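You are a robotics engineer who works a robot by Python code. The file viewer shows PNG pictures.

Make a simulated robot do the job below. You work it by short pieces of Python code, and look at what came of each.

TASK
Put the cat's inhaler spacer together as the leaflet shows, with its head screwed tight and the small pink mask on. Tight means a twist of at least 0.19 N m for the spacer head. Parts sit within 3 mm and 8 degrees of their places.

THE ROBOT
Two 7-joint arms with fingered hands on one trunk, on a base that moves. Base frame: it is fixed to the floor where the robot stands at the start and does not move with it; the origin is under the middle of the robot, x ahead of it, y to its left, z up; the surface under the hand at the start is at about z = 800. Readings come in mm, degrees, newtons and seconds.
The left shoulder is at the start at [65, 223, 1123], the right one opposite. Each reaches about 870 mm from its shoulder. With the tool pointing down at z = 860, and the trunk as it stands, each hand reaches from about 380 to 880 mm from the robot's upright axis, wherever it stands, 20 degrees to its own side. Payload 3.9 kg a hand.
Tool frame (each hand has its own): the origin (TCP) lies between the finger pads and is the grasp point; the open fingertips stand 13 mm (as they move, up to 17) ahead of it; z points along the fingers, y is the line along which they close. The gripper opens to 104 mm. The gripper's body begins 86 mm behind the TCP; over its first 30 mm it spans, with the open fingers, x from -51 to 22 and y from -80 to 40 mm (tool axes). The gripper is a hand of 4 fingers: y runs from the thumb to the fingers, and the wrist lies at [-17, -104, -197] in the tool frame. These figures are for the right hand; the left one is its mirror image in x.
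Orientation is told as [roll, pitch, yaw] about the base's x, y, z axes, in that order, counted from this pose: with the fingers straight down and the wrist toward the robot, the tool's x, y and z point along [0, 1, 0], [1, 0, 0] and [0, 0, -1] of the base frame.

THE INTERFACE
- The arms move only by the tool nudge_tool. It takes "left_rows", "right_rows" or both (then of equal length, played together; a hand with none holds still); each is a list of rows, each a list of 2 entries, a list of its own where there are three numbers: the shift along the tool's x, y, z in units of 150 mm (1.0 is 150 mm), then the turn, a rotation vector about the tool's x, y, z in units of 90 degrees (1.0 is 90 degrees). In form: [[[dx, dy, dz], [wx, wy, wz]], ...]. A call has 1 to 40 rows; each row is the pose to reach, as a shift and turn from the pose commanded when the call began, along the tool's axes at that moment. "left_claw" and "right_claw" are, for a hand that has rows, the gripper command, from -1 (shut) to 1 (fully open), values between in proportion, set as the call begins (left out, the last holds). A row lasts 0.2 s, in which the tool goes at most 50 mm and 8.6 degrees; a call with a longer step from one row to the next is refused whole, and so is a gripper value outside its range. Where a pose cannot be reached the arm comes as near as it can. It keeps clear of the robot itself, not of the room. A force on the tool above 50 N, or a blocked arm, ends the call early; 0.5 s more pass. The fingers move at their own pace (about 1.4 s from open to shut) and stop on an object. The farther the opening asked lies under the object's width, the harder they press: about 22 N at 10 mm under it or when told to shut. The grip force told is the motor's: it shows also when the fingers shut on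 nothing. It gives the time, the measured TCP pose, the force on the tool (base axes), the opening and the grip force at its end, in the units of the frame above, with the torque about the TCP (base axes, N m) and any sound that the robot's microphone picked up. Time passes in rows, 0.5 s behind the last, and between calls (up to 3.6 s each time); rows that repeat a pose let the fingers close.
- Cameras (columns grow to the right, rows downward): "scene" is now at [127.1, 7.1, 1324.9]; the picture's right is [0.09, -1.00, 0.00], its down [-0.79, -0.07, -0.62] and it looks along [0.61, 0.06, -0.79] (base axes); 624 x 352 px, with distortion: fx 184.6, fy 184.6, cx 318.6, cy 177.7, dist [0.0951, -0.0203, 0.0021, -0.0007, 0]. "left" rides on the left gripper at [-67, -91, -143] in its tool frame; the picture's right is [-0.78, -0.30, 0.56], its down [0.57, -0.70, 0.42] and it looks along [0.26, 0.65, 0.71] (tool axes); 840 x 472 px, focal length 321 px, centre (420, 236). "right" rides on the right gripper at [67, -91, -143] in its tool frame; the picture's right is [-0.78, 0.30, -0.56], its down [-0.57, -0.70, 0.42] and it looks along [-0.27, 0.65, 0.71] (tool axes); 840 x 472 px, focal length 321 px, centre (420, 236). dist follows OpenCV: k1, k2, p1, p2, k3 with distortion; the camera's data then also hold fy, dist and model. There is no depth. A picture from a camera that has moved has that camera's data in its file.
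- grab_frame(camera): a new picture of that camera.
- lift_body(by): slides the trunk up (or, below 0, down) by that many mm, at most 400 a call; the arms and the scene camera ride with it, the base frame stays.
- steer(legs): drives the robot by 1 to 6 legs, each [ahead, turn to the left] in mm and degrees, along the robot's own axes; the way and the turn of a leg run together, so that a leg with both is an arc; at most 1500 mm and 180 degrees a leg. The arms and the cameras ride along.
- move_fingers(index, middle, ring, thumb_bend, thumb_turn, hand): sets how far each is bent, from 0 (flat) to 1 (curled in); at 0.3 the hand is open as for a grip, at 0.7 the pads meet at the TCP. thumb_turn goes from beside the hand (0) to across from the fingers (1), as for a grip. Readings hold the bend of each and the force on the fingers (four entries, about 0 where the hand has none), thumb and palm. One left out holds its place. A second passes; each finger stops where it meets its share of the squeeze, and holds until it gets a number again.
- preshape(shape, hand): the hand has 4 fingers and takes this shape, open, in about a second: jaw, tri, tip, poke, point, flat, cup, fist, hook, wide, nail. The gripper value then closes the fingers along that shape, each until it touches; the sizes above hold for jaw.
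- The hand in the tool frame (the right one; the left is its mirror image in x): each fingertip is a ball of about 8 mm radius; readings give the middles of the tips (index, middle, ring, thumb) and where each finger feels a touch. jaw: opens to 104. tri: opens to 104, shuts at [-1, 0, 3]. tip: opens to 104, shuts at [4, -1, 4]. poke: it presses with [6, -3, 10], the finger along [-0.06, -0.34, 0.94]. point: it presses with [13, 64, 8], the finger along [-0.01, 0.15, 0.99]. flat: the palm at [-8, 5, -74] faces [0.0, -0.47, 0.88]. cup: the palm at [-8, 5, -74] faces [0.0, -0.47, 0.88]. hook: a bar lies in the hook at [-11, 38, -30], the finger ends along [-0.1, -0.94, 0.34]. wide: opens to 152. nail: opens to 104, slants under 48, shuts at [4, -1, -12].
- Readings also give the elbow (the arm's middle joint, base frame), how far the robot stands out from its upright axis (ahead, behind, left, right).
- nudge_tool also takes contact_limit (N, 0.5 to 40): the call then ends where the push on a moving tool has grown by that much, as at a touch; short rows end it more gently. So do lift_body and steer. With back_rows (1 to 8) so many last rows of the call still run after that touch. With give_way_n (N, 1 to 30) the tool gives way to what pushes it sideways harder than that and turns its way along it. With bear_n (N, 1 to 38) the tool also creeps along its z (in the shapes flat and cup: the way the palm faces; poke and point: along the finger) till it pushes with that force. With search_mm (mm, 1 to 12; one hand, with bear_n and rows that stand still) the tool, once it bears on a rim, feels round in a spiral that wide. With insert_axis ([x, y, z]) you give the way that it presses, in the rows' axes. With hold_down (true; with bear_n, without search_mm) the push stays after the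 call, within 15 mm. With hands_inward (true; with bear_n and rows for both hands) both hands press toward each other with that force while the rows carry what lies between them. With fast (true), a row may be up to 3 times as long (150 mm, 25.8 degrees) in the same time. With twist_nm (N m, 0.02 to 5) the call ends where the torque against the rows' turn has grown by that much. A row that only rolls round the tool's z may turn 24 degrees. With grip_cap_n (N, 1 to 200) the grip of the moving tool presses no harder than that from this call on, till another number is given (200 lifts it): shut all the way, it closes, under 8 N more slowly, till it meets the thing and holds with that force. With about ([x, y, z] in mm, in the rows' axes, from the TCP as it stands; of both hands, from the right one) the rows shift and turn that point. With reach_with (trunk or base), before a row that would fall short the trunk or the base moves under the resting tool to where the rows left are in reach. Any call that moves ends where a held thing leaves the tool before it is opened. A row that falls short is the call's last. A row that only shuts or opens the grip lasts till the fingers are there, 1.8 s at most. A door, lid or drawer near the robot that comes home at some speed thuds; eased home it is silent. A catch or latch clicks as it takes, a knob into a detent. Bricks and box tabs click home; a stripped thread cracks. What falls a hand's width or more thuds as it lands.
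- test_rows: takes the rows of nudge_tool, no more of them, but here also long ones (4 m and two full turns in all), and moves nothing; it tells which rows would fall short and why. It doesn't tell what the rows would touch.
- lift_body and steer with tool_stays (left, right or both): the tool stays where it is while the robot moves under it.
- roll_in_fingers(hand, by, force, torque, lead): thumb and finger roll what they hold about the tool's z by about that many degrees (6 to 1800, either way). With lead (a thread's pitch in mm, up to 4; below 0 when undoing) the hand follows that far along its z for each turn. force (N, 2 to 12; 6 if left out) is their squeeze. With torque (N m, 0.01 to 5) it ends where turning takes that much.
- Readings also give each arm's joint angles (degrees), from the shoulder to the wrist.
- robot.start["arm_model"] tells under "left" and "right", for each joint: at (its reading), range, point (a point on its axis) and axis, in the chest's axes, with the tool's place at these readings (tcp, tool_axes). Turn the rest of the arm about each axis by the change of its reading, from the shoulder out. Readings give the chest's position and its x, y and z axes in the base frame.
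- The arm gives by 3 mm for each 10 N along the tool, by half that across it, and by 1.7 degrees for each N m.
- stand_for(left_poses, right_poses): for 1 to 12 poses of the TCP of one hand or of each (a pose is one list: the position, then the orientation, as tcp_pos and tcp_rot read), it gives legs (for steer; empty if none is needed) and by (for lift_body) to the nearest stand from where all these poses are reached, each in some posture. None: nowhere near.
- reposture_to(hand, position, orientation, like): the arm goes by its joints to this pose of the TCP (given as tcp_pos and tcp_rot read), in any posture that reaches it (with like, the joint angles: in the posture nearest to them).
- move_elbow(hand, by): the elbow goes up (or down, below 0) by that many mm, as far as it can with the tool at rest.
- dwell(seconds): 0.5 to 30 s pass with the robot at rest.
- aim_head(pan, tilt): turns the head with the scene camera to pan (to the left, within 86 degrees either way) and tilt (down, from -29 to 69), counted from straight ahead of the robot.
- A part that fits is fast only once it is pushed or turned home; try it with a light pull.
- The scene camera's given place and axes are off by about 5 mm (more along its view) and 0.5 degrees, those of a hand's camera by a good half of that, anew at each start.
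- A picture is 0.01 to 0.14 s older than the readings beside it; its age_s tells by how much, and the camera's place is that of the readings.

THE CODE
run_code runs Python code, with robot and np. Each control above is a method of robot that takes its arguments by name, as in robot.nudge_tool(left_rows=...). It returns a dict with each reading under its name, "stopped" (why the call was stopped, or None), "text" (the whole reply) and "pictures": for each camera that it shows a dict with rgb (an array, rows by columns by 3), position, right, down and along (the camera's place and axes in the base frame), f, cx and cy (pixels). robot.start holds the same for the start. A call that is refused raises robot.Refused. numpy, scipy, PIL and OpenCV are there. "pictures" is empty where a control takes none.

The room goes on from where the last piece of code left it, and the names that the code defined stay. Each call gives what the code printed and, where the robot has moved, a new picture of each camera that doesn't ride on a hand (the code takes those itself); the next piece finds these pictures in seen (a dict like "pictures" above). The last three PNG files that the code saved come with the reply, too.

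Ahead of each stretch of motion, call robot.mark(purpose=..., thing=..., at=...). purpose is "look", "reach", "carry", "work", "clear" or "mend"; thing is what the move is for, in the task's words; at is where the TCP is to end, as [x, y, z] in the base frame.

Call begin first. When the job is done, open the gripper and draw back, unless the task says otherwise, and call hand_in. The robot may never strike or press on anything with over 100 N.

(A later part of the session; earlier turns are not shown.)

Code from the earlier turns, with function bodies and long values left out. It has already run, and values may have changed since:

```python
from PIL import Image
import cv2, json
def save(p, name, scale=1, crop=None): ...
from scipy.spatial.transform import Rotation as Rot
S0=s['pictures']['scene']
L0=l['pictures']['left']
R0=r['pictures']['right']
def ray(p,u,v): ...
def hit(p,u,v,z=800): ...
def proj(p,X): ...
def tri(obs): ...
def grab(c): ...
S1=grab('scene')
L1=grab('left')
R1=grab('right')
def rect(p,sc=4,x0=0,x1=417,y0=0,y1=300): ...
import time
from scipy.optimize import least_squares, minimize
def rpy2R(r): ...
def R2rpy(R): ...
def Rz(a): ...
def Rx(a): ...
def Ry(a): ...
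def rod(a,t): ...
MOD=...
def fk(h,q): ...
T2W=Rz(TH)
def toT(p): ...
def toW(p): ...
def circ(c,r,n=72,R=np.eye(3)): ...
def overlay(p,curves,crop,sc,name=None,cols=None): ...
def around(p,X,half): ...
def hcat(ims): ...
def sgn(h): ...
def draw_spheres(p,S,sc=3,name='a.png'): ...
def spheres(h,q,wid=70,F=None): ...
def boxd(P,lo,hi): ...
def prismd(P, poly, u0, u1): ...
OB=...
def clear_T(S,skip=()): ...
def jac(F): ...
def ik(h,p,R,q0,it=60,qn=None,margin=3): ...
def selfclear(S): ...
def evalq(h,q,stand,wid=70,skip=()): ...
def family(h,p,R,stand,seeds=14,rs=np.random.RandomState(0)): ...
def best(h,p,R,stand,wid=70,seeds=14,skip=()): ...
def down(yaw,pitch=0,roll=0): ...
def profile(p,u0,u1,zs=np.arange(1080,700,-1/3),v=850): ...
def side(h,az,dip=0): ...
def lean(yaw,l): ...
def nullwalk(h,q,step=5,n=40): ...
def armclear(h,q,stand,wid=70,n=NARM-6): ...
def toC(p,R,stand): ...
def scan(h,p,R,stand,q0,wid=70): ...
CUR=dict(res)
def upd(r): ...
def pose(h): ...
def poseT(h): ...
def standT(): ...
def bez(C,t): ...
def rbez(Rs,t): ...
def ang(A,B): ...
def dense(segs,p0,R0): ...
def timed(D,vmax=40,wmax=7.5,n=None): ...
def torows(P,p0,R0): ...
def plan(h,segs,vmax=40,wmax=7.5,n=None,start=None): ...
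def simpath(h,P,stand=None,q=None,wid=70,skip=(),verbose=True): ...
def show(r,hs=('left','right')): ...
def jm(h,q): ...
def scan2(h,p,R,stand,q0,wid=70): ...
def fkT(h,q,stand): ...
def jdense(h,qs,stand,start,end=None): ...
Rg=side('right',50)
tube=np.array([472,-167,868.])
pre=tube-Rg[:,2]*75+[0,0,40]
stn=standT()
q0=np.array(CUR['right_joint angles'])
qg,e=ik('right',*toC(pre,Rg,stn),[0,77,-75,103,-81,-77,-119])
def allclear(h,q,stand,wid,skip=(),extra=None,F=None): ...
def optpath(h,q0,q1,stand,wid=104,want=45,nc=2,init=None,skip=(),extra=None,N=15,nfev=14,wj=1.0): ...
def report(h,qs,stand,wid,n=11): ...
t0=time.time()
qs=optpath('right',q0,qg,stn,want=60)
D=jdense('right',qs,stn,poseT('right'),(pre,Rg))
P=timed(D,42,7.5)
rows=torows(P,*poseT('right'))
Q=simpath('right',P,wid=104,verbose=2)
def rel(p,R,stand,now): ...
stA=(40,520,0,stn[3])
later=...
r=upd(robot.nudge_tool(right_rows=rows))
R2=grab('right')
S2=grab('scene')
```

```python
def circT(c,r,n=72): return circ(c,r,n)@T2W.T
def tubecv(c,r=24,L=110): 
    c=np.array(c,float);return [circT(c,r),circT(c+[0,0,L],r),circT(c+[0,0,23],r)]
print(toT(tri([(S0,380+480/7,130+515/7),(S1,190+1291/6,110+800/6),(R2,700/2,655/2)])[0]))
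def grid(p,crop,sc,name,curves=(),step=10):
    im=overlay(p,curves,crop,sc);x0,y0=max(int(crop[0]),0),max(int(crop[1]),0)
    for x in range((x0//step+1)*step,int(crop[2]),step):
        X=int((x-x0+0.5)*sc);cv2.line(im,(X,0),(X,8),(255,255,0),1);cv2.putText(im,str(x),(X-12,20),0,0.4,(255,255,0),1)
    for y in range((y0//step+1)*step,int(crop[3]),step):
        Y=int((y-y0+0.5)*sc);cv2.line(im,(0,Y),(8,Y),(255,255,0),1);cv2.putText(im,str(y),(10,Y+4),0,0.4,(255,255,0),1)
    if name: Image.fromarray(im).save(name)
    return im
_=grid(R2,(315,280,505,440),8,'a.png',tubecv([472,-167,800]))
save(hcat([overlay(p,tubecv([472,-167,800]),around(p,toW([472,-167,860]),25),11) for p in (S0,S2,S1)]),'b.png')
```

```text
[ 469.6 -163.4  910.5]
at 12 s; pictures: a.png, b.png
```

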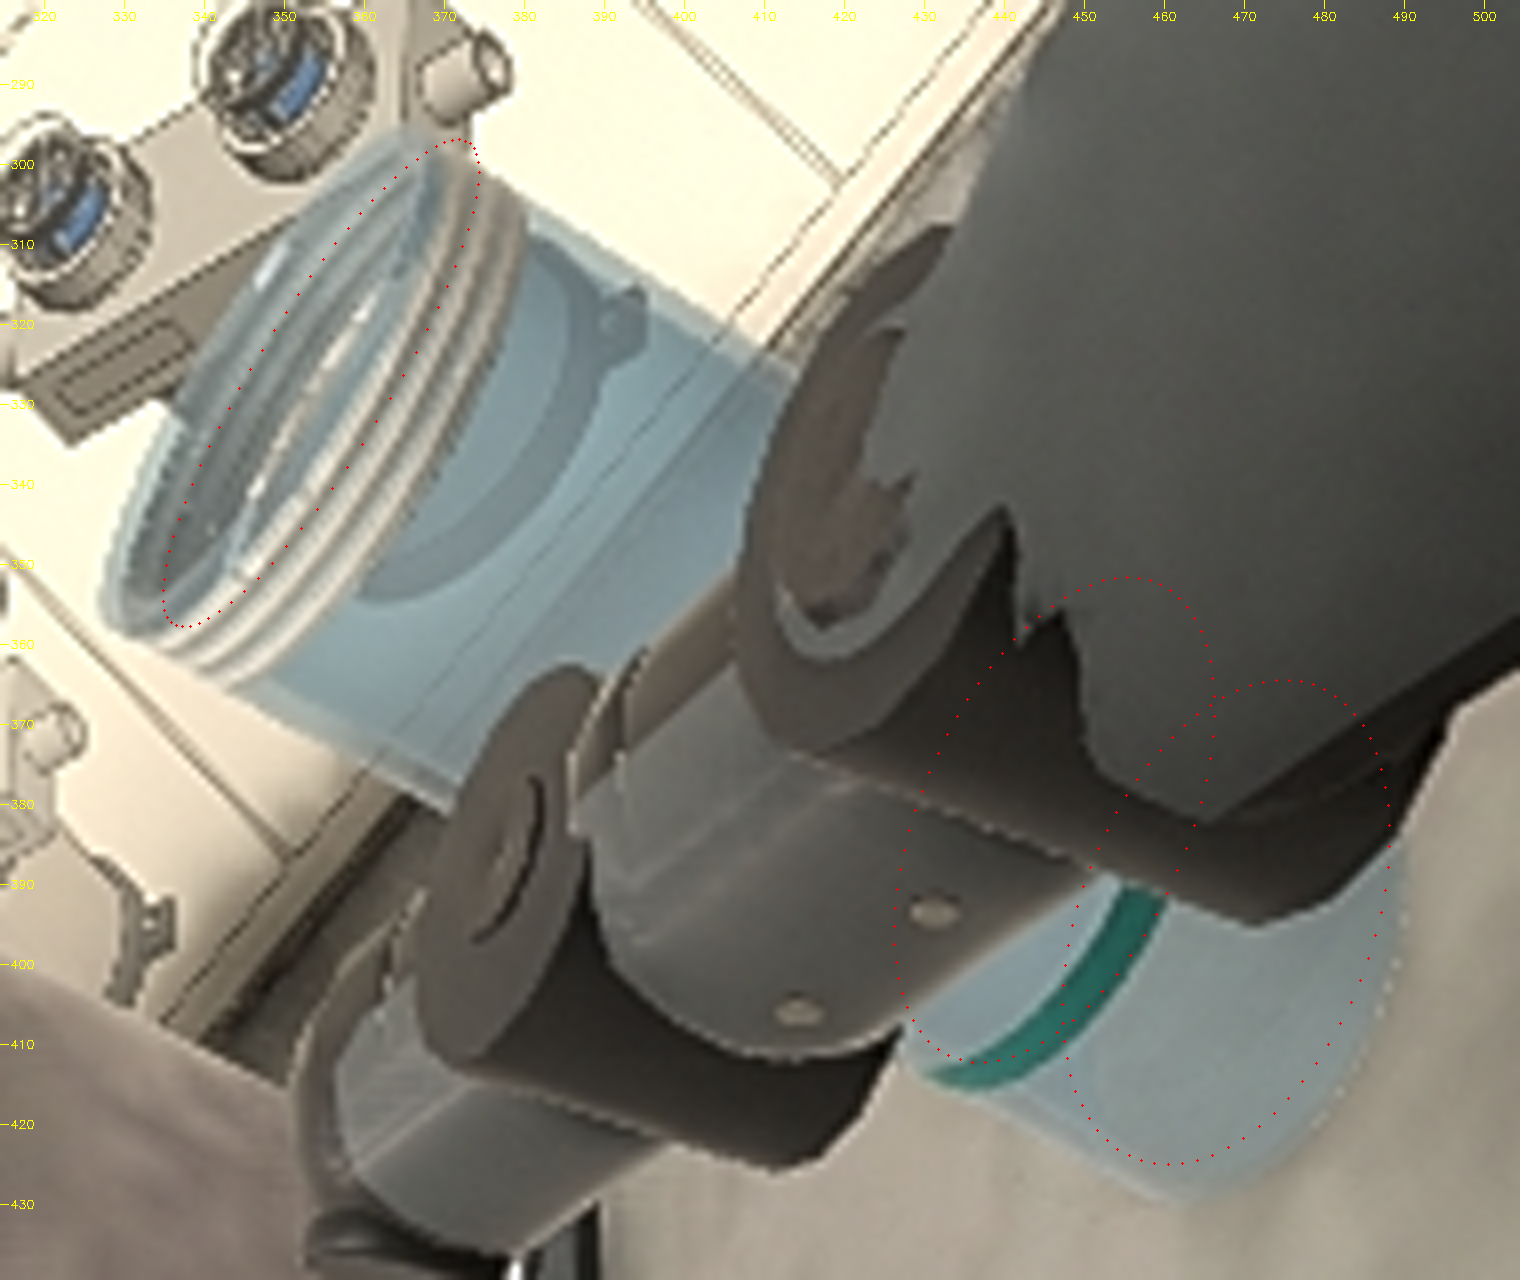

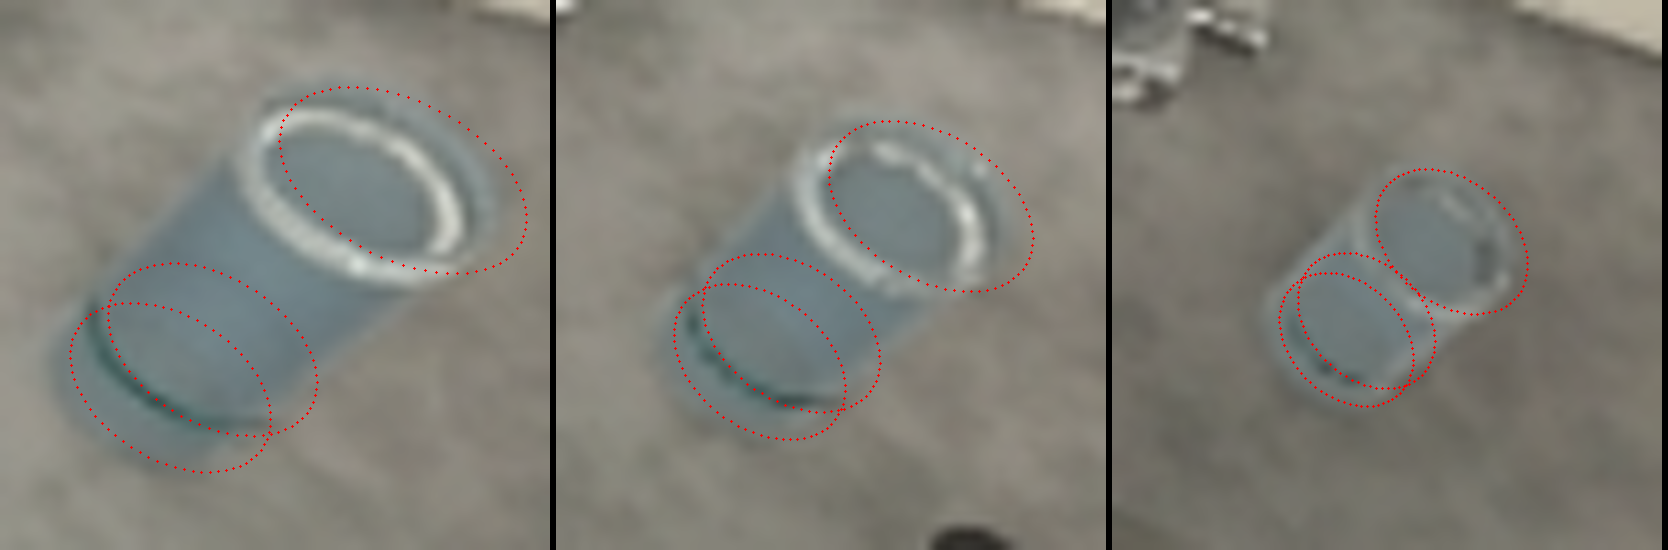

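```python
VIEWS=dict(S0=(S0,'scene'),S1=(S1,'scene'),S2=(S2,'scene'),L0=(L0,'left'),L1=(L1,'left'),R0=(R0,'right'),R1=(R1,'right'),R2=(R2,'right'))
CAL={c:np.zeros(6) for c in('scene','left','right')}
DEL={}
def fix(p,cam,d=None,c=None):
    c=CAL[cam] if c is None else c
    if d is not None: c=c+d
    A=np.stack([p['right'],p['down'],p['along']],1)
    U,_,Vt=np.linalg.svd(A);A=U@Vt
    B=A@Rot.from_rotvec(np.radians(c[3:])).as_matrix()
    o=dict(p);o.update(position=np.array(p['position'])+A@c[:3],right=B[:,0],down=B[:,1],along=B[:,2]);return o
def V(n): return fix(*VIEWS[n],d=DEL.get(n))
def rays(p,uv):
    uv=np.array(uv,float).reshape(-1,2)
    if p.get('dist') is not None:
        K=np.array([[p['f'],0,p['cx']],[0,p.get('fy',p['f']),p['cy']],[0,0,1]])
        xy=cv2.undistortPointsIter(uv[:,None],K,np.array(p['dist'],float),None,None,(3,40,1e-8))[:,0]
    else: xy=(uv-[p['cx'],p['cy']])/p['f']
    return xy[:,:1]*p['right']+xy[:,1:]*p['down']+p['along']
# planes in table coords: origin, ex, ey, size
def mkplane(o,ex,ey,w,h):
    ex=np.array(ex,float);ey=np.array(ey,float);ex/=np.linalg.norm(ex);ey-=ex*(ex@ey);ey/=np.linalg.norm(ey)
    return dict(o=toW(o),ex=toW(ex),ey=toW(ey),w=w,h=h)
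PL=dict(l1=mkplane([589,562,1067],[0,-1,0],[-149,0,-260],417,300),l2=mkplane([772,112,1070],[0,-1,0],[-145,0,-262],417,300),tb=mkplane([850,806,800],[0,-1,0],[-1,0,0],1280,470))
def handmask(p,cam):
    g=cv2.GaussianBlur(p['rgb'].mean(2).astype(np.float32),(0,0),1)
    return g
def rectpl(p,pl,sc):
    xs,ys=np.meshgrid(np.arange(0,pl['w'],1/sc),np.arange(0,pl['h'],1/sc))
    X=(pl['o']+xs[...,None]*pl['ex']+ys[...,None]*pl['ey']).reshape(-1,3)
    uv=proj(p,X).reshape(*xs.shape,2).astype(np.float32)
    dep=((X-p['position'])@p['along']).reshape(xs.shape);dist=np.linalg.norm(X-p['position'],axis=1).reshape(xs.shape)
    H,Wd=p['rgb'].shape[:2]
    ok=(dep>0.4*dist)&(uv[...,0]>2)&(uv[...,0]<Wd-3)&(uv[...,1]>2)&(uv[...,1]<H-3)
    g=cv2.remap(p['rgb'].mean(2).astype(np.float32),uv[...,0],uv[...,1],cv2.INTER_CUBIC)
    return g,ok
def matchpair(a,b,k,sc=1.0,half=20,srch=12,step=26,thr=0.9,blur=1.6):
    pl=PL[k];pa,pb=V(a),V(b)
    (ga,oa),(gb,ob)=rectpl(pa,pl,sc),rectpl(pb,pl,sc)
    f=lambda g:cv2.GaussianBlur(g,(0,0),blur*sc)-cv2.GaussianBlur(g,(0,0),9*sc)
    ga,gb=f(ga),f(gb);out=[];h=int(half*sc);s=int(srch*sc)
    for y in range(h+s,ga.shape[0]-h-s,int(step*sc)):
        for x in range(h+s,ga.shape[1]-h-s,int(step*sc)):
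            if not oa[y-h:y+h+1,x-h:x+h+1].all() or not ob[y-h-s:y+h+s+1,x-h-s:x+h+s+1].all(): continue
            T=ga[y-h:y+h+1,x-h:x+h+1]
            gy,gx=np.gradient(T);ev=np.linalg.eigvalsh([[(gx*gx).mean(),(gx*gy).mean()],[(gx*gy).mean(),(gy*gy).mean()]])
            if ev[0]<0.2*ev[1] or (k=='tb' and T.std()>5) or (k!='tb' and T.std()<6): continue
            M=cv2.matchTemplate(gb[y-h-s:y+h+s+1,x-h-s:x+h+s+1],T,cv2.TM_CCOEFF_NORMED)
            j,i=np.unravel_index(M.argmax(),M.shape)
            if M[j,i]<thr or min(i,j)<1 or max(i,j)>2*s-1: continue
            N=M[j-1:j+2,i-1:i+2].astype(float);gvec=np.array([N[1,2]-N[1,0],N[2,1]-N[0,1]])/2
            Hs=np.array([[N[1,2]+N[1,0]-2*N[1,1],(N[2,2]+N[0,0]-N[0,2]-N[2,0])/4],[0,N[2,1]+N[0,1]-2*N[1,1]]]);Hs[1,0]=Hs[0,1]
            d=np.array([i-s,j-s])-np.linalg.solve(Hs,gvec)
            Xa=pl['o']+x/sc*pl['ex']+y/sc*pl['ey'];Xb=Xa+d[0]/sc*pl['ex']+d[1]/sc*pl['ey']
            out.append(np.r_[proj(pa,Xa)[0],proj(pb,Xb)[0]])
    return np.array(out)
MATCH={}
def domatch(pairs,planes=('l1','l2','tb'),**kw):
    for a,b in pairs:
        for k in planes:
            m=matchpair(a,b,k,**({'thr':0.8,**kw} if k=='tb' else kw))
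            if len(m)>=3: MATCH[a,b,k]=m
            else: MATCH.pop((a,b,k),None)
def bundle(verbose=True,sd=(0.4,0.06)):
    names=sorted({n for a,b,k in MATCH for n in(a,b)});cams=['scene','left','right'];pk=['l1','l2','tb']
    def unpack(x): return {c:x[6*i:6*i+6] for i,c in enumerate(cams)},x[18:27].reshape(3,3),{n:x[27+6*i:33+6*i] for i,n in enumerate(names)}
    def plane(k,pp):
        pl=PL[k];n=np.cross(pl['ex'],pl['ey']);c=pl['o']+pl['ex']*pl['w']/2+pl['ey']*pl['h']/2+n*pp[0]
        if k=='tb': return c,n
        n2=n+np.radians(pp[1])*pl['ex']+np.radians(pp[2])*pl['ey'];return c,n2/np.linalg.norm(n2)
    def f(x,detail=False):
        C,PP,Dl=unpack(x);vs={n:fix(*VIEWS[n],d=Dl[n],c=C[VIEWS[n][1]]) for n in names};r=[];det={}
        for (a,b,k),m in MATCH.items():
            c,n=plane(k,PP[pk.index(k)]);d=rays(vs[a],m[:,:2]);o=vs[a]['position']
            X=o+d*(((c-o)@n)/(d@n))[:,None];e=(proj(vs[b],X)-m[:,2:])
            d2=rays(vs[b],m[:,2:]);o=vs[b]['position'];X2=o+d2*(((c-o)@n)/(d2@n))[:,None];e2=proj(vs[a],X2)-m[:,:2]
            if np.abs(e2).mean()<np.abs(e).mean() if False else VIEWS[a][1]=='scene' and VIEWS[b][1]!='scene': e=e2
            e=e/0.3;det[a,b,k]=(len(m),round(float(np.median(np.linalg.norm(e,axis=1)))*0.3,2))
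            r.append((np.sign(e)*np.sqrt(2*np.log1p(e*e/2))).ravel()*min(1,np.sqrt(20/len(m))))
        if detail: return det
        r+= [C['scene']/[4,4,7,.4,.4,.4],C['left']/[2.5,2.5,4,.25,.25,.25],C['right']/[2.5,2.5,4,.25,.25,.25],PP.ravel()/10]
        r+= [Dl[n]/(np.repeat(sd,3)*(2 if VIEWS[n][1]=='scene' else 1)) for n in names]
        return np.concatenate(r)
    x0=np.r_[np.concatenate([CAL[c] for c in cams]),np.zeros(9),np.concatenate([DEL.get(n,np.zeros(6)) for n in names])]
    s=least_squares(f,x0,max_nfev=25,x_scale='jac')
    C,PP,Dl=unpack(s.x);CAL.update({c:v.copy() for c,v in C.items()});DEL.update({c:v.copy() for c,v in Dl.items()})
    cov=np.linalg.inv(s.jac.T@s.jac);sg=np.sqrt(np.diag(cov))
    if verbose:
        print(f(s.x,True))
        for i,c in enumerate(cams): print(c,np.round(CAL[c],2).tolist(),'+-',np.round(sg[6*i:6*i+6],2).tolist())
        print('table z',plane('tb',PP[2])[0][2],'+-',sg[24]);print({n:np.round(v,2).tolist() for n,v in Dl.items()})
    for k,pp in zip(pk,PP):
        c,n=plane(k,pp);pl=PL[k];ex=pl['ex']-n*(n@pl['ex']);ex/=np.linalg.norm(ex);ey=np.cross(n,ex)
        pl.update(ex=ex,ey=ey,o=c-ex*pl['w']/2-ey*pl['h']/2)
import itertools
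t0=time.time()
pairs=[('R0','R1'),('R0','S0'),('R1','S1'),('R1','S2'),('R2','S0'),('R2','S2'),('R2','R1'),('L0','L1'),('L0','S0'),('L1','S1'),('L1','R1'),('L0','R1'),('L1','R0'),('S0','S1'),('S2','S1'),('S0','S2')]
domatch(pairs,srch=18,thr=0.85);bundle(False);domatch(pairs,srch=6);bundle();print(time.time()-t0)
```

```text
{('R0', 'R1', 'l1'): (64, 0.06), ('R0', 'R1', 'l2'): (4, 0.09), ('R0', 'S0', 'l1'): (52, 0.07), ('R0', 'S0', 'l2'): (10, 0.07), ('R1', 'S1', 'l1'): (78, 0.08), ('R1', 'S1', 'l2'): (42, 0.05), ('R1', 'S1', 'tb'): (29, 0.12), ('R1', 'S2', 'l1'): (106, 0.08), ('R1', 'S2', 'l2'): (51, 0.06), ('R1', 'S2', 'tb'): (32, 0.11), ('R2', 'S0', 'l2'): (94, 0.06), ('R2', 'S2', 'l2'): (103, 0.06), ('R2', 'R1', 'l2'): (43, 0.05), ('L0', 'L1', 'l1'): (48, 0.09), ('L0', 'L1', 'tb'): (58, 0.11), ('L0', 'S0', 'l1'): (48, 0.08), ('L0', 'S0', 'tb'): (24, 0.11), ('L1', 'S1', 'l1'): (102, 0.1), ('L1', 'S1', 'tb'): (55, 0.13), ('L1', 'R1', 'l1'): (111, 0.1), ('L1', 'R1', 'tb'): (35, 0.26), ('L0', 'R1', 'l1'): (48, 0.11), ('L0', 'R1', 'tb'): (19, 0.31), ('L1', 'R0', 'l1'): (61, 0.19), ('S0', 'S1', 'l1'): (84, 0.09), ('S0', 'S1', 'l2'): (105, 0.06), ('S0', 'S1', 'tb'): (126, 0.1), ('S2', 'S1', 'l1'): (105, 0.09), ('S2', 'S1', 'l2'): (126, 0.06), ('S2', 'S1', 'tb'): (112, 0.11), ('S0', 'S2', 'l1'): (89, 0.09), ('S0', 'S2', 'l2'): (115, 0.06), ('S0', 'S2', 'tb'): (108, 0.11), ('R0', 'R1', 'tb'): (9, 0.26), ('R0', 'S0', 'tb'): (9, 0.11), ('R2', 'S0', 'tb'): (5, 0.03), ('R2', 'S2', 'tb'): (6, 0.09), ('L1', 'R0', 'tb'): (7, 0.33)}
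scene [-1.94, 3.47, -6.43, 0.32, 0.43, 0.34] +- [1.31, 1.26, 1.84, 0.1, 0.08, 0.09]
left [1.51, 3.35, 5.83, -0.04, 0.3, 0.09] +- [1.19, 1.39, 1.65, 0.07, 0.07, 0.07]
right [0.7, 1.8, 3.6, -0.11, -0.09, 0.04] +- [0.87, 0.72, 1.96, 0.05, 0.06, 0.06]
table z 800.146362130054 +- 1.1072014407948505
{'L0': [-0.27, 0.01, 0.42, 0.01, 0.0, 0.02], 'L1': [0.31, 0.07, -0.36, -0.01, 0.02, -0.02], 'R0': [-0.25, 0.33, -0.33, -0.05, -0.05, 0.01], 'R1': [0.35, -0.29, 0.31, 0.07, 0.06, 0.03], 'R2': [-0.09, 0.01, 0.06, -0.02, -0.01, -0.04], 'S0': [-0.06, -0.01, -0.34, 0.03, 0.01, 0.02], 'S1': [-0.02, 0.1, 0.22, -0.01, 0.01, 0.0], 'S2': [-0.0, 0.05, 0.03, 0.01, 0.01, 0.01]}
69.79293465614319
at 12 s; pictures: none, as the robot has not moved
```

```python
def px(pts,x0,y0,sc): return (np.array(pts,float)+0.5)/sc-0.5+[x0,y0]
def cdist(uv,C):
    """pixel distance of points to a projected closed polyline"""
    A=C;B=np.roll(C,-1,0);E=B-A
    t=np.clip(((uv[:,None]-A)*E).sum(2)/(E*E).sum(1),0,1);D=uv[:,None]-A-t[...,None]*E
    d=np.linalg.norm(D,axis=2);i=d.argmin(1);k=np.arange(len(uv))
    return d[k,i]*np.sign(E[i,0]*D[k,i,1]-E[i,1]*D[k,i,0])
def sdist(p,uv,c,r,ax=(0,0,1)):
    d=rays(p,uv);n=np.cross(d,ax);n/=np.linalg.norm(n,axis=1)[:,None]
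    return (np.abs(n@(c-p['position']))-r)*p['f']/np.linalg.norm(c-p['position'])
p=V('R2')
top=px([(405,128),(350,165),(290,232),(200,375),(135,505),(100,595),(120,633)],315,280,8)
sil=px([(560,222),(700,312),(780,365),(280,715),(380,770),(440,805),(1000,1122),(1130,1188)],315,280,8)
bot=px([(1405,900),(1390,1000),(1340,1100),(1260,1180),(1190,1200)],315,280,8)
def f(x):
    c=np.array([x[0],x[1],800.1])
    return np.r_[cdist(top,proj(p,circT(c+[0,0,x[3]],x[2],180))),cdist(bot,proj(p,circT(c,x[2],180))),sdist(p,sil,toW(c+[0,0,60]),x[2])]
s_=least_squares(f,[470,-164,24,112]);print(np.round(s_.x,2).tolist(),np.round(s_.fun,1))
x=s_.x;cv=tubecv([x[0],x[1],800.1],x[2],x[3])
_=grid(V('R2'),(315,280,505,440),6,'a.png',cv)
save(hcat([overlay(p,cv,around(p,toW([472,-167,860]),25),11) for p in (V('S0'),V('S2'),V('S1'))]),'b.png')
c=np.array([447,714,800.1]);cv=[circT(c,27),circT(c+[0,0,17],27)]
save(hcat([overlay(p,cv,around(p,toW(c+[0,0,9]),20),10) for p in map(V,('S0','S2','L0','L1'))]),'c.png')
```

```text
[466.59, -166.78, 23.59, 113.77] [ 0.4  0.2  0.2 -0.6 -0.6  0.7  0.4 -0.4  0.4  0.3  0.  -0.6  0.  -0.1
 -0.3 -0.3 -0.4 -0.2  0.6  0.1]
at 12 s; pictures: a.png, b.png, c.png
```

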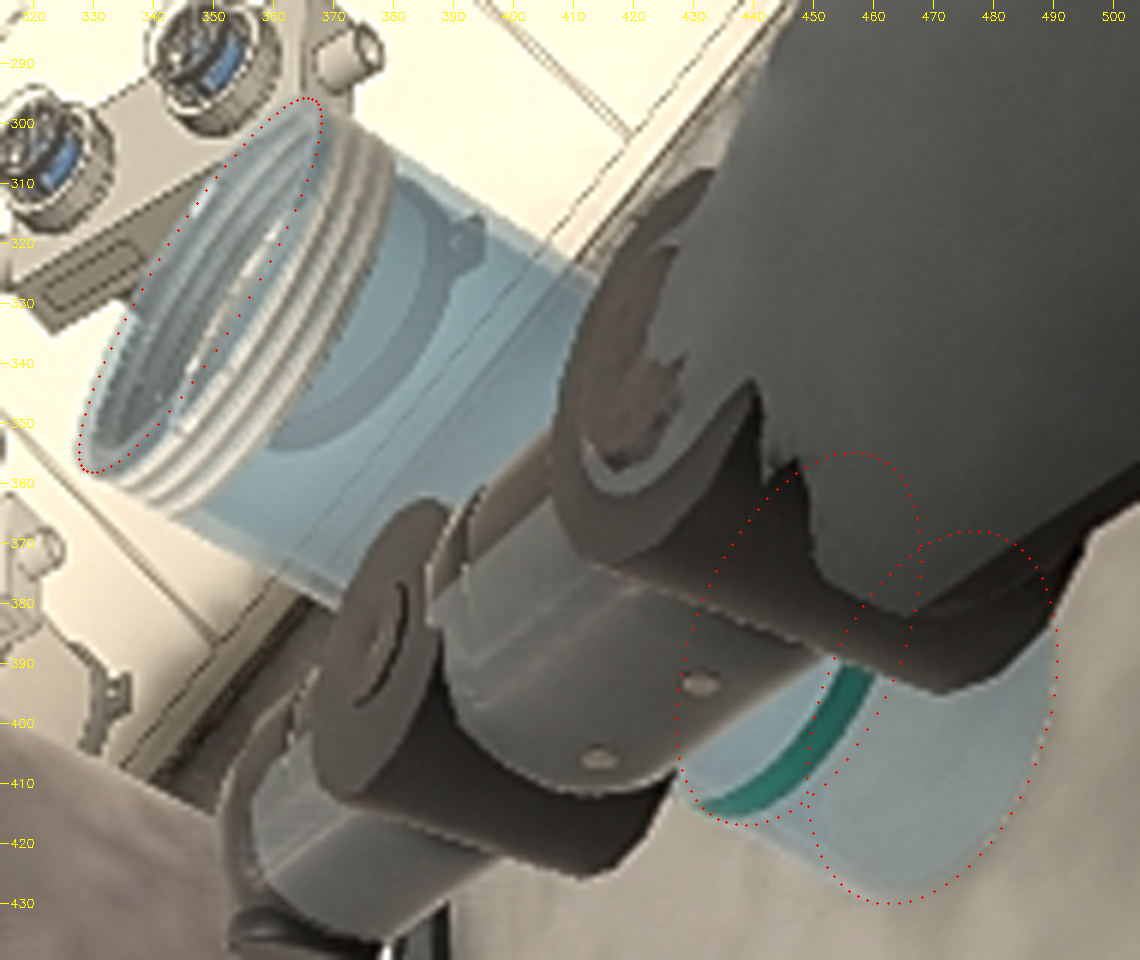

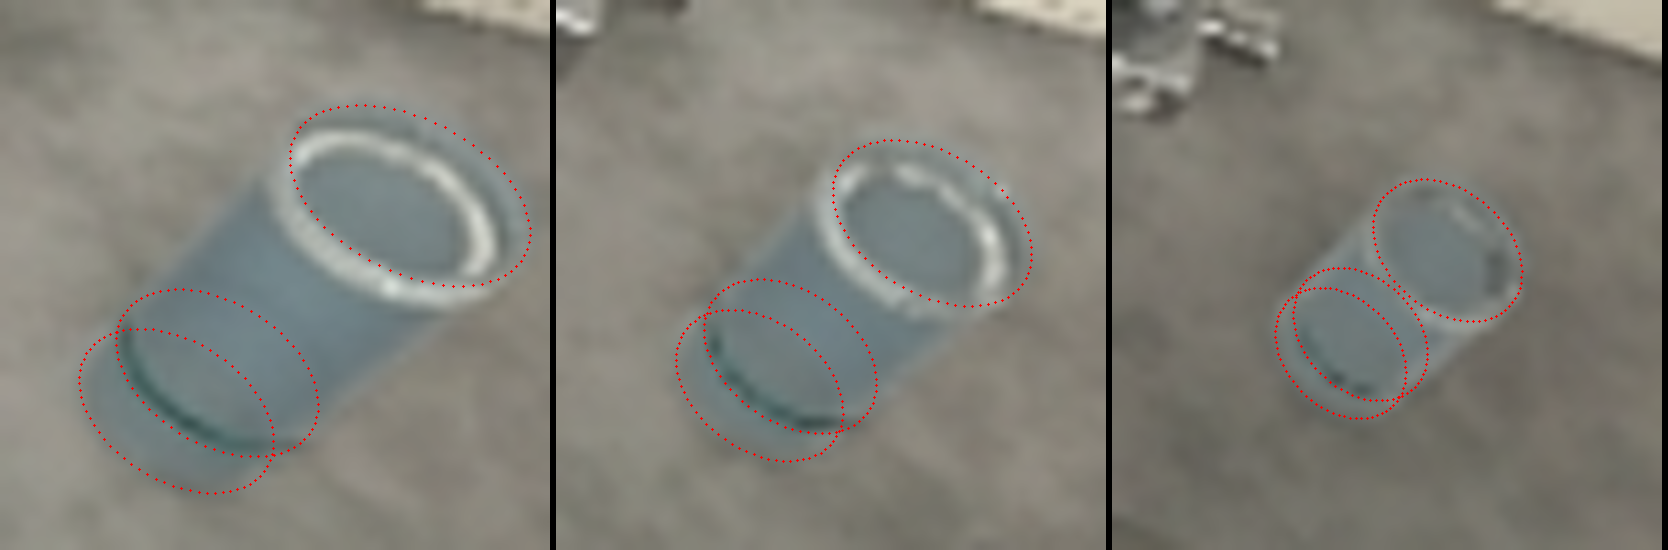

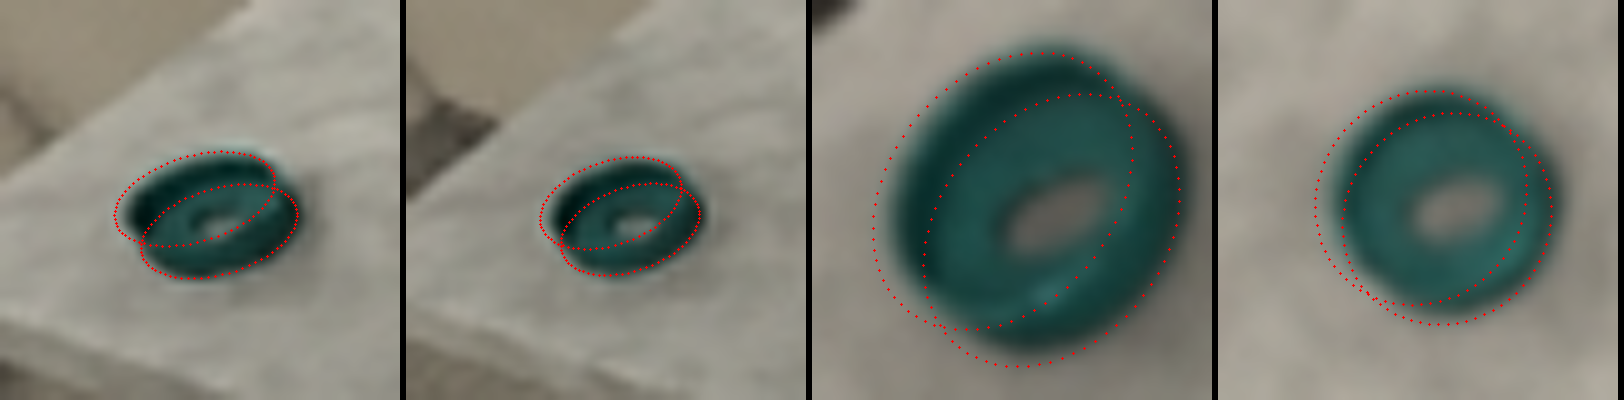

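```python
def claw(w): return float(np.clip(w/104*2-1,-1,1))
HOLD=[[[0,0,0],[0,0,0]]]
tube0=np.array([466.6,-166.8,800.1])
g=tube0+[0,0,68]+Rg[:,2]*3
P,rows=plan('right',[([g-Rg[:,2]*40+[0,0,3],g],[Rg])],vmax=22)
print(len(rows))
r=upd(robot.nudge_tool(right_rows=rows,right_claw=claw(76)));show(r,['right'])
print(g, r['right_fingertips'])
R3=grab('right');VIEWS['R3']=(R3,'right')
_=grid(V('R3'),(250,120,600,420),4,'a.png',tubecv(tube0,23.6,113.8))
```

```text
6
t 13.9 stopped None stand [   0.8   -0.2   17.2 1221.7]
right T [ 469.  -164.9  870.9] rpyT [ 90.1   0.  -40. ] F [-0.3 -0.3  0. ] M [-0.01, 0.01, -0.01] w 77.3 g 0.1 ff [0.0, 0.0, 0.0, 0.0, 0.1, 0.0] q [-30.9, 58.9, -30.7, 102.6, -104.1, -52.6, -117.9]
  > right joints allow a turn about the tool's z of: [70.0, -110.0]
[ 468.5 -164.5  868.1] [[11.1, 44.9, 4.2], [-11.1, 46.8, 4.4], [-34.4, 45.7, 0.2], [-0.1, -46.7, 3.4]]
at 14 s; pictures: scene, a.png
```

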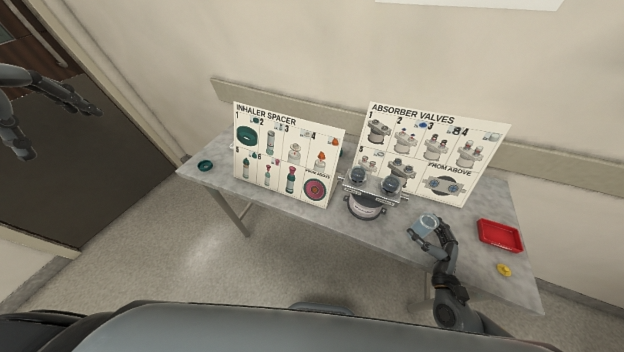

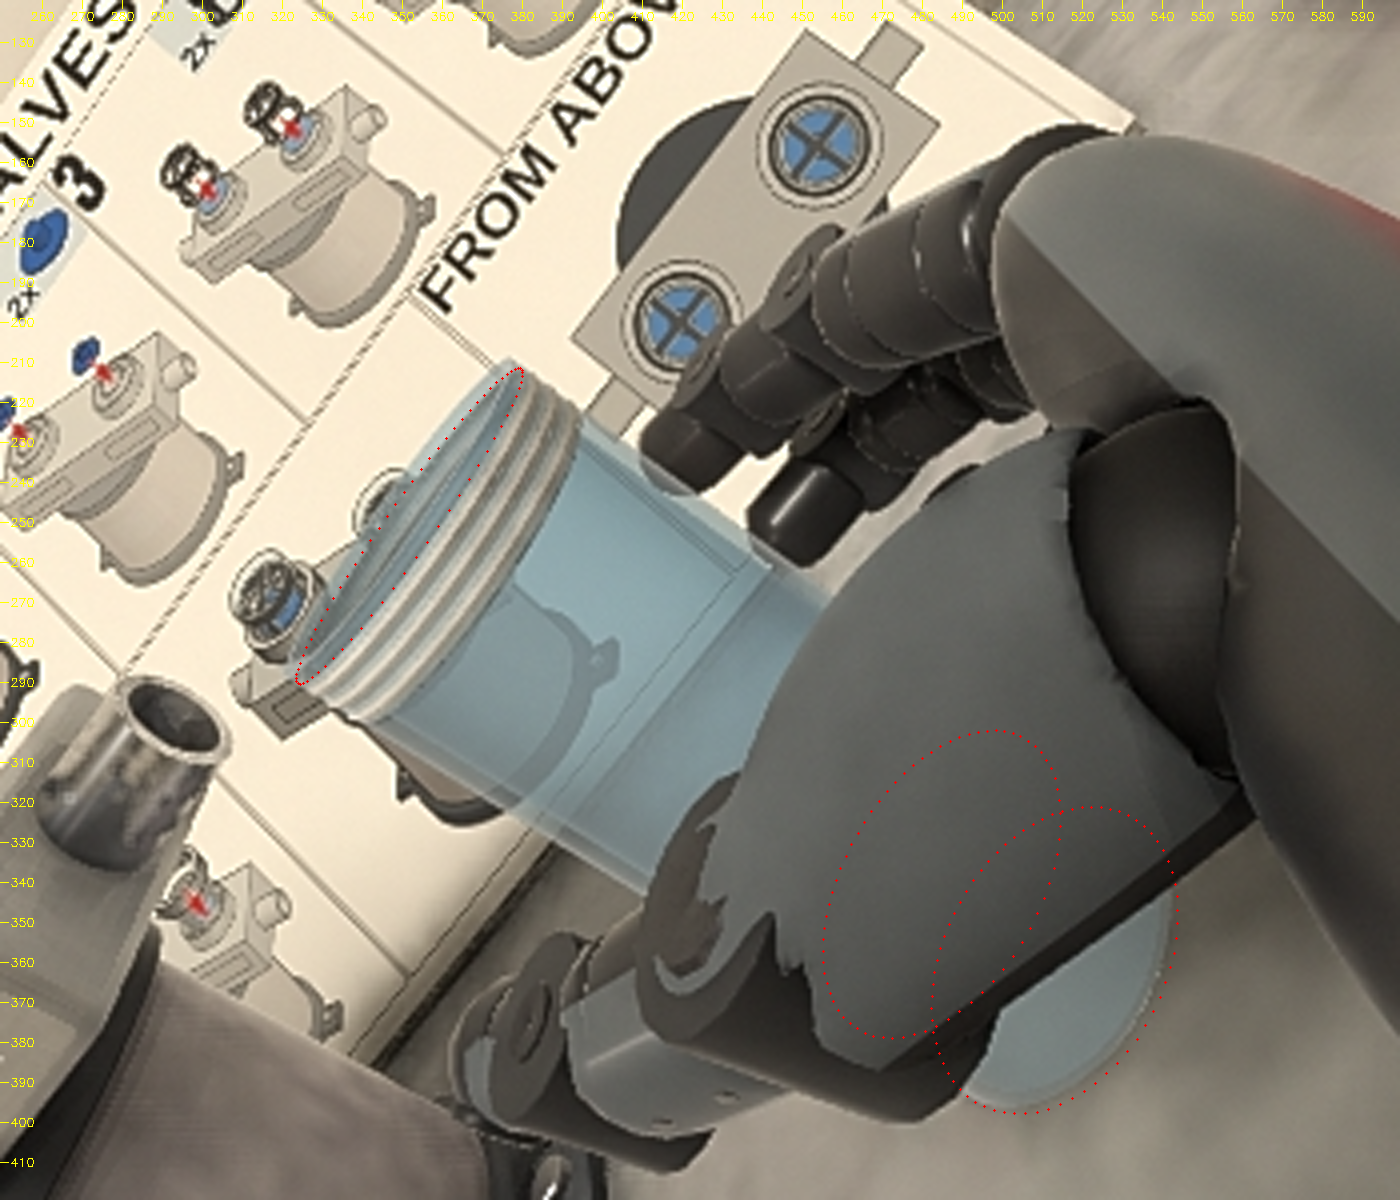

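```python
r=upd(robot.nudge_tool(right_rows=HOLD,right_claw=-1));show(r,['right']);print(r['right_fingertips'])
R4=grab('right');VIEWS['R4']=(R4,'right')
_=grid(V('R4'),(280,170,580,420),5,'a.png',tubecv(tube0,23.6,113.8))
```

```text
t 15.8 stopped None stand [   0.7   -0.2   17.2 1221.7]
right T [ 469.  -165.   871.3] rpyT [ 90.1   0.  -40. ] F [0.3 0.5 0.5] M [0.01, 0.02, -0.01] w 39.2 g 19.6 ff [2.3, 0.6, 0.0, 0.0, 3.1, 0.0] q [-31.0, 59.0, -30.7, 102.7, -104.1, -52.6, -117.9]
  > right_touch: [[8.9, 17.6, 2.5], [-10.5, 18.1, 1.6], -, [-0.2, -27.2, 1.0]]
  > right joints allow a turn about the tool's z of: [70.0, -110.0]
[[8.5, 23.4, 3.9], [-10.7, 25.3, 4.1], [-31.8, 27.3, 1.5], [-0.7, -33.9, 2.9]]
at 16 s; pictures: scene, a.png
```

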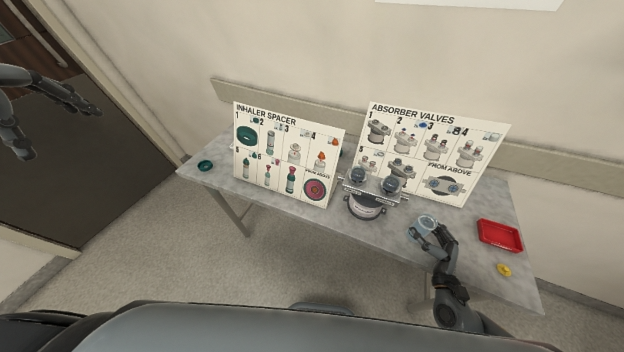

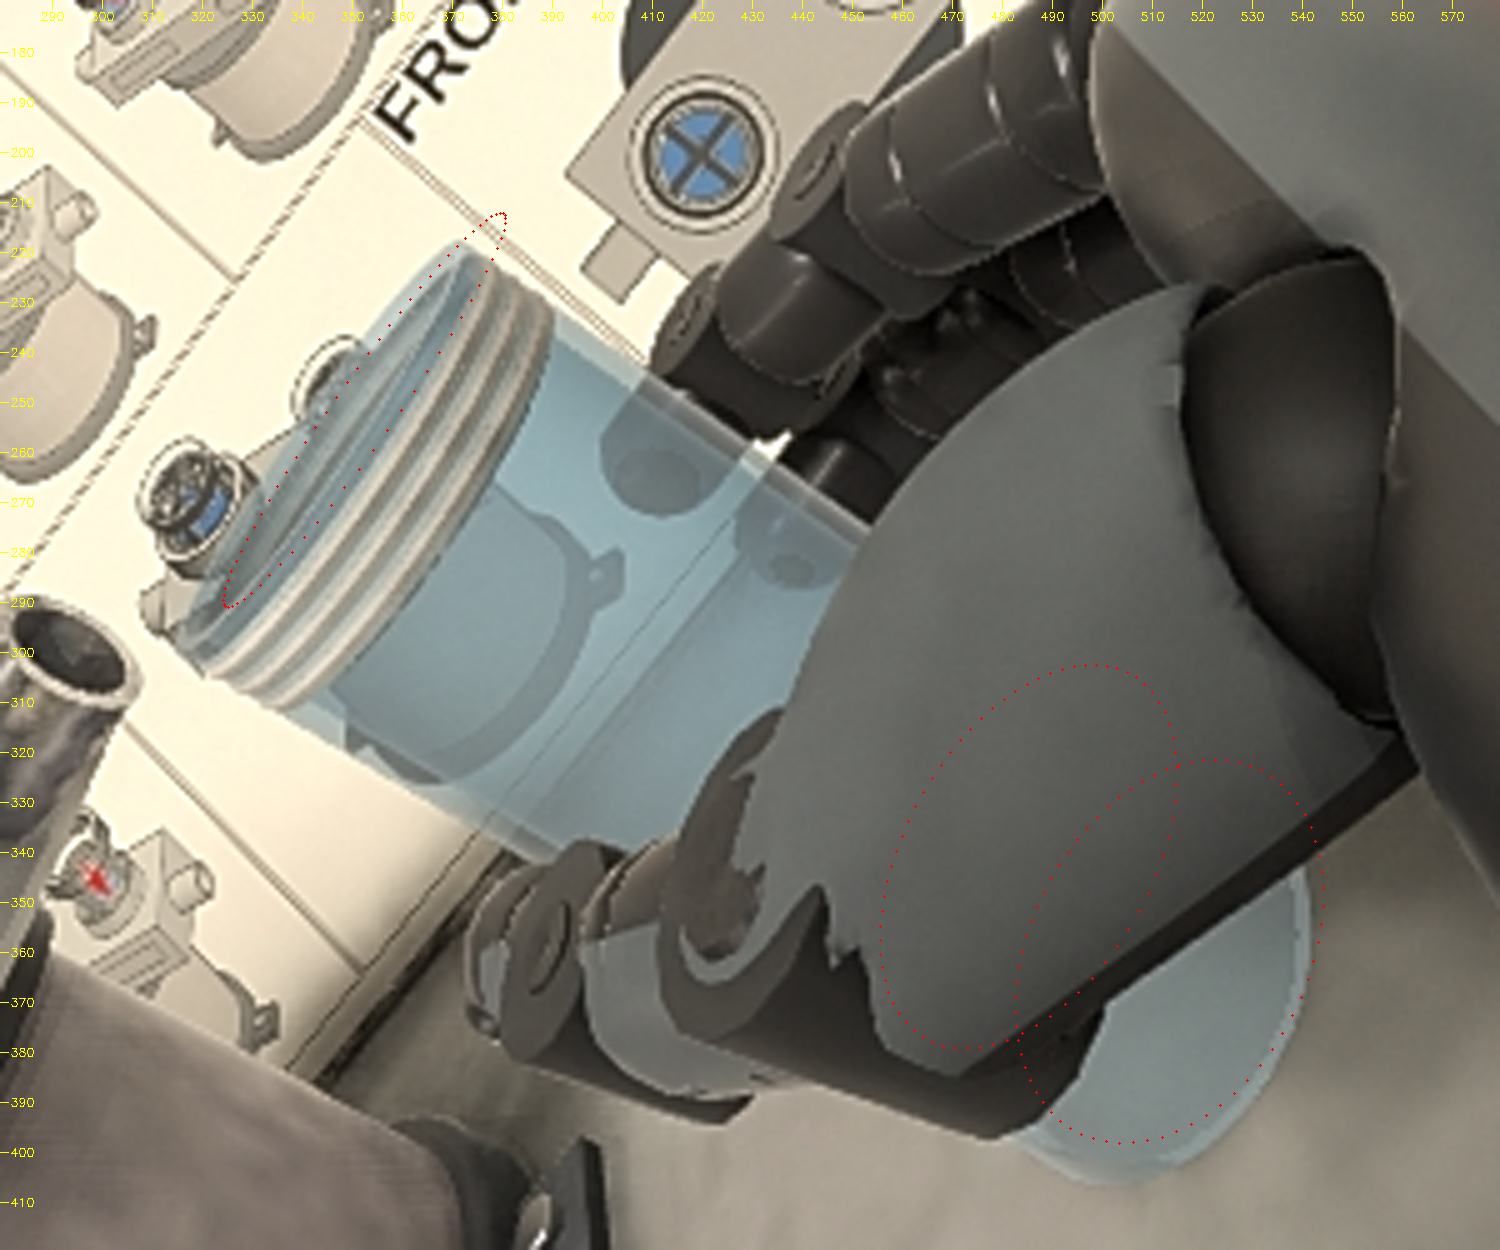

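```python
r=upd(robot.dwell(seconds=0.5));show(r,['right']);print(r['right_fingertips'],r['right_bend'])
R5=grab('right');VIEWS['R5']=(R5,'right')
_=grid(V('R5'),(280,170,580,420),5,'a.png')
```

```text
t 16.3 stopped None stand [   0.7   -0.2   17.2 1221.7]
right T [ 469.  -165.   871.2] rpyT [ 90.   0. -40.] F [0.4 0.8 1. ] M [-0.01, -0.01, 0.01] w 35.4 g 22.7 ff [11.6, 7.0, 2.1, 0.1, 21.0, 0.1] q [-31.0, 59.0, -30.7, 102.7, -104.1, -52.6, -117.9]
  > right_touch: [[8.9, 18.7, 2.1], [-10.9, 17.7, 0.9], [-32.4, 20.6, -1.6], [-0.4, -27.1, 2.2]]
[[8.5, 23.4, 3.9], [-10.9, 23.0, 4.4], [-32.1, 25.2, 0.0], [0.3, -31.8, 3.0]] [0.58, 0.58, 0.57, 0.58, 1.0]
at 16 s; pictures: scene, a.png
```

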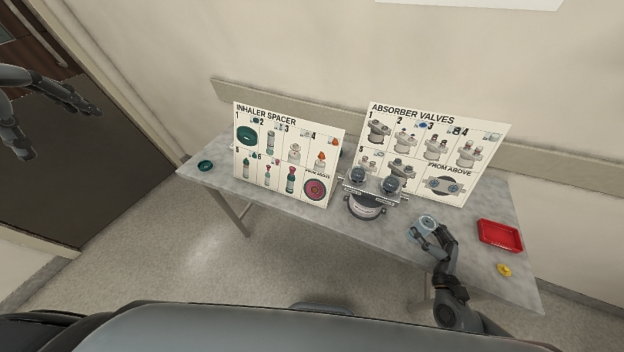

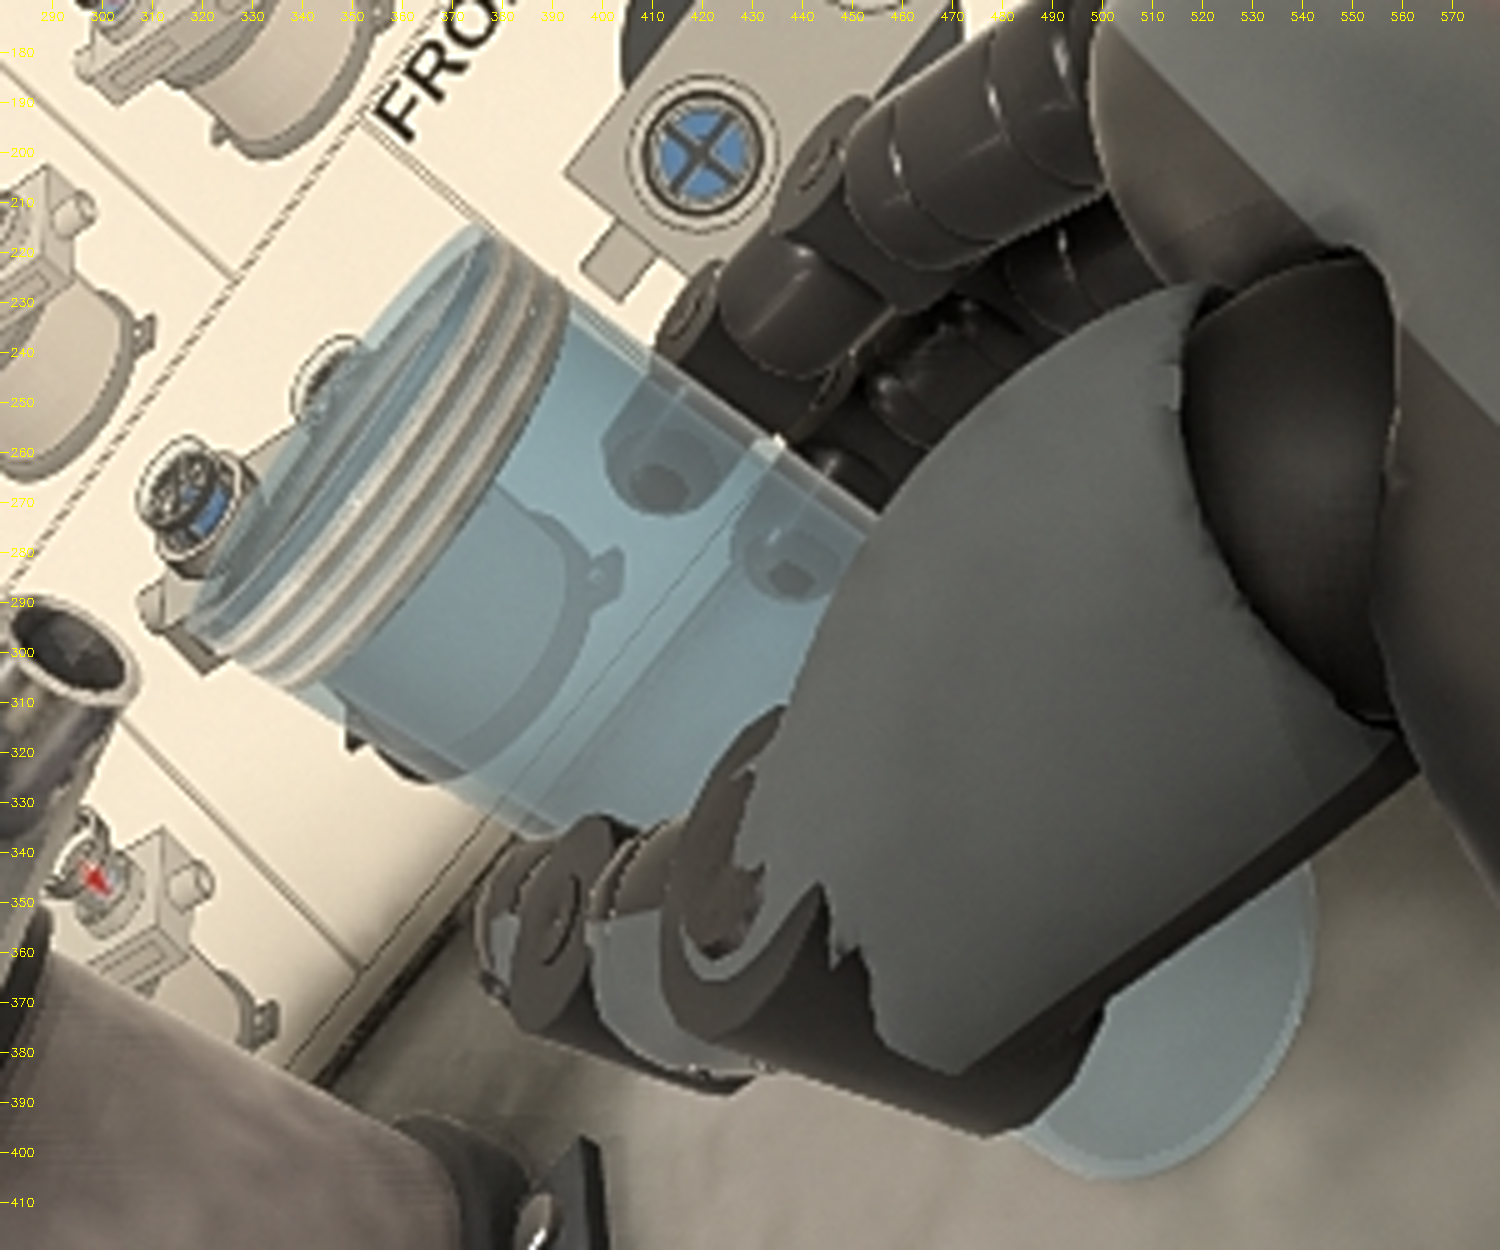

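```python
OB.pop('tube',None)
stn=standT();q0=np.array(CUR['right_joint angles']);p0,Rr=poseT('right')
stA=(40,520,0,stn[3])
pc,Rc=rel([430,700,925],side('right',65),stA,stn);print(pc)
segs=[([p0+[0,0,22],p0+[-20,-5,40],p0+[-70,0,48]],[Rr]),([p0+[-150,10,58],pc+[10,-200,0],pc],[Rr,Rc])]
P,rows=plan('right',segs,vmax=42)
Q=simpath('right',P,wid=48,verbose=1)
print([np.round(fk('right',q)[2][3]).tolist() for q in Q[-1:]])
later=[rel([447,710,872],side('right',65),stA,stn)]
print(robot.test_rows(right_rows=torows(P+later,*poseT('right')))['text'])
print(simpath('right',[(np.array([447,710,z]),side('right',65)) for z in (920,900,872)],stA,Q[-1],48,verbose=1))
```

```text
[320.  287.1 925. ]
0 [ 463. -166.  890.] [ -34   61  -29  107 -102  -53 -120]  [('table', 36), ('absorber', 42)]
1 [ 431. -167.  911.] [ -41   65  -27  114 -102  -56 -121]  [('table', 58), ('absorber', 67)]
2 [ 393. -164.  920.] [ -46   66  -28  117 -104  -60 -122]  [('table', 68), ('self', 83)]
3 [ 364. -139.  923.] [ -48   63  -31  120 -107  -61 -126]  [('self', 54), ('table', 79)]
4 [ 349. -103.  925.] [ -46   59  -35  121 -110  -59 -131]  [('self', 23), ('absorber', 72)]
5 [340. -64. 926.] [ -43   54  -39  121 -112  -56 -135]  [('self', -8), ('absorber', 60)]
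6 [335. -25. 926.] [ -40   49  -42  121 -113  -53 -140]  [('self', -38), ('absorber', 64)]
7 [331.  14. 926.] [ -36   44  -45  119 -114  -50 -144]  [('self', -66), ('absorber', 67)]
8 [329.  53. 926.] [ -33   38  -48  117 -115  -46 -147]  [('self', -86), ('absorber', 69)]
9 [327.  92. 926.] [ -30   33  -50  115 -115  -43 -151]  [('self', -72), ('absorber', 70)]
10 [325. 132. 926.] [ -27   27  -52  112 -115  -39 -154]  [('self', -58), ('absorber', 73)]
11 [324. 171. 925.] [ -23   22  -53  108 -115  -36 -156]  [('self', -65), ('absorber', 81)]
12 [323. 210. 925.] [ -20   17  -54  104 -114  -33 -158]  [('self', -71), ('table', 88)]
13 [322. 250. 925.] [ -16   13  -55   99 -114  -30 -159]  [('self', -74), ('table', 86)]
14 [321. 275. 925.] [ -13   10  -55   96 -113  -28 -159]  [('self', -70), ('table', 85)]
15 [320. 287. 925.] [ -12    8  -55   94 -113  -27 -159]  [('self', -75), ('table', 84)]
[[25.0, -240.0, -287.0]]
every row is in reach
right fingertips at the last pose, as now bent (base frame): [[430.0, 184.0, 877.0], [430.0, 184.0, 857.0], [430.0, 179.0, 836.0], [380.0, 206.0, 868.0]]
0 [447 710 920] [  -9    6  -55   90 -113  -26 -158]  [('self', -67), ('table', 66)]
1 [447 710 900] [  -6    7  -56   87 -115  -29 -153]  [('self', -57), ('table', 46)]
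2 [447 710 872] [  -3    8  -57   81 -117  -33 -147]  [('self', -44), ('table', 18)]
[array([  -8.8,    6. ,  -54.6,   90.2, -113.3,  -26.4, -157.9]), array([  -6.4,    7. ,  -55.7,   86.7, -114.9,  -29.1, -153.3]), array([  -3.4,    7.6,  -57.4,   81.2, -117.1,  -32.6, -147.2])]
at 16 s; pictures: scene
```

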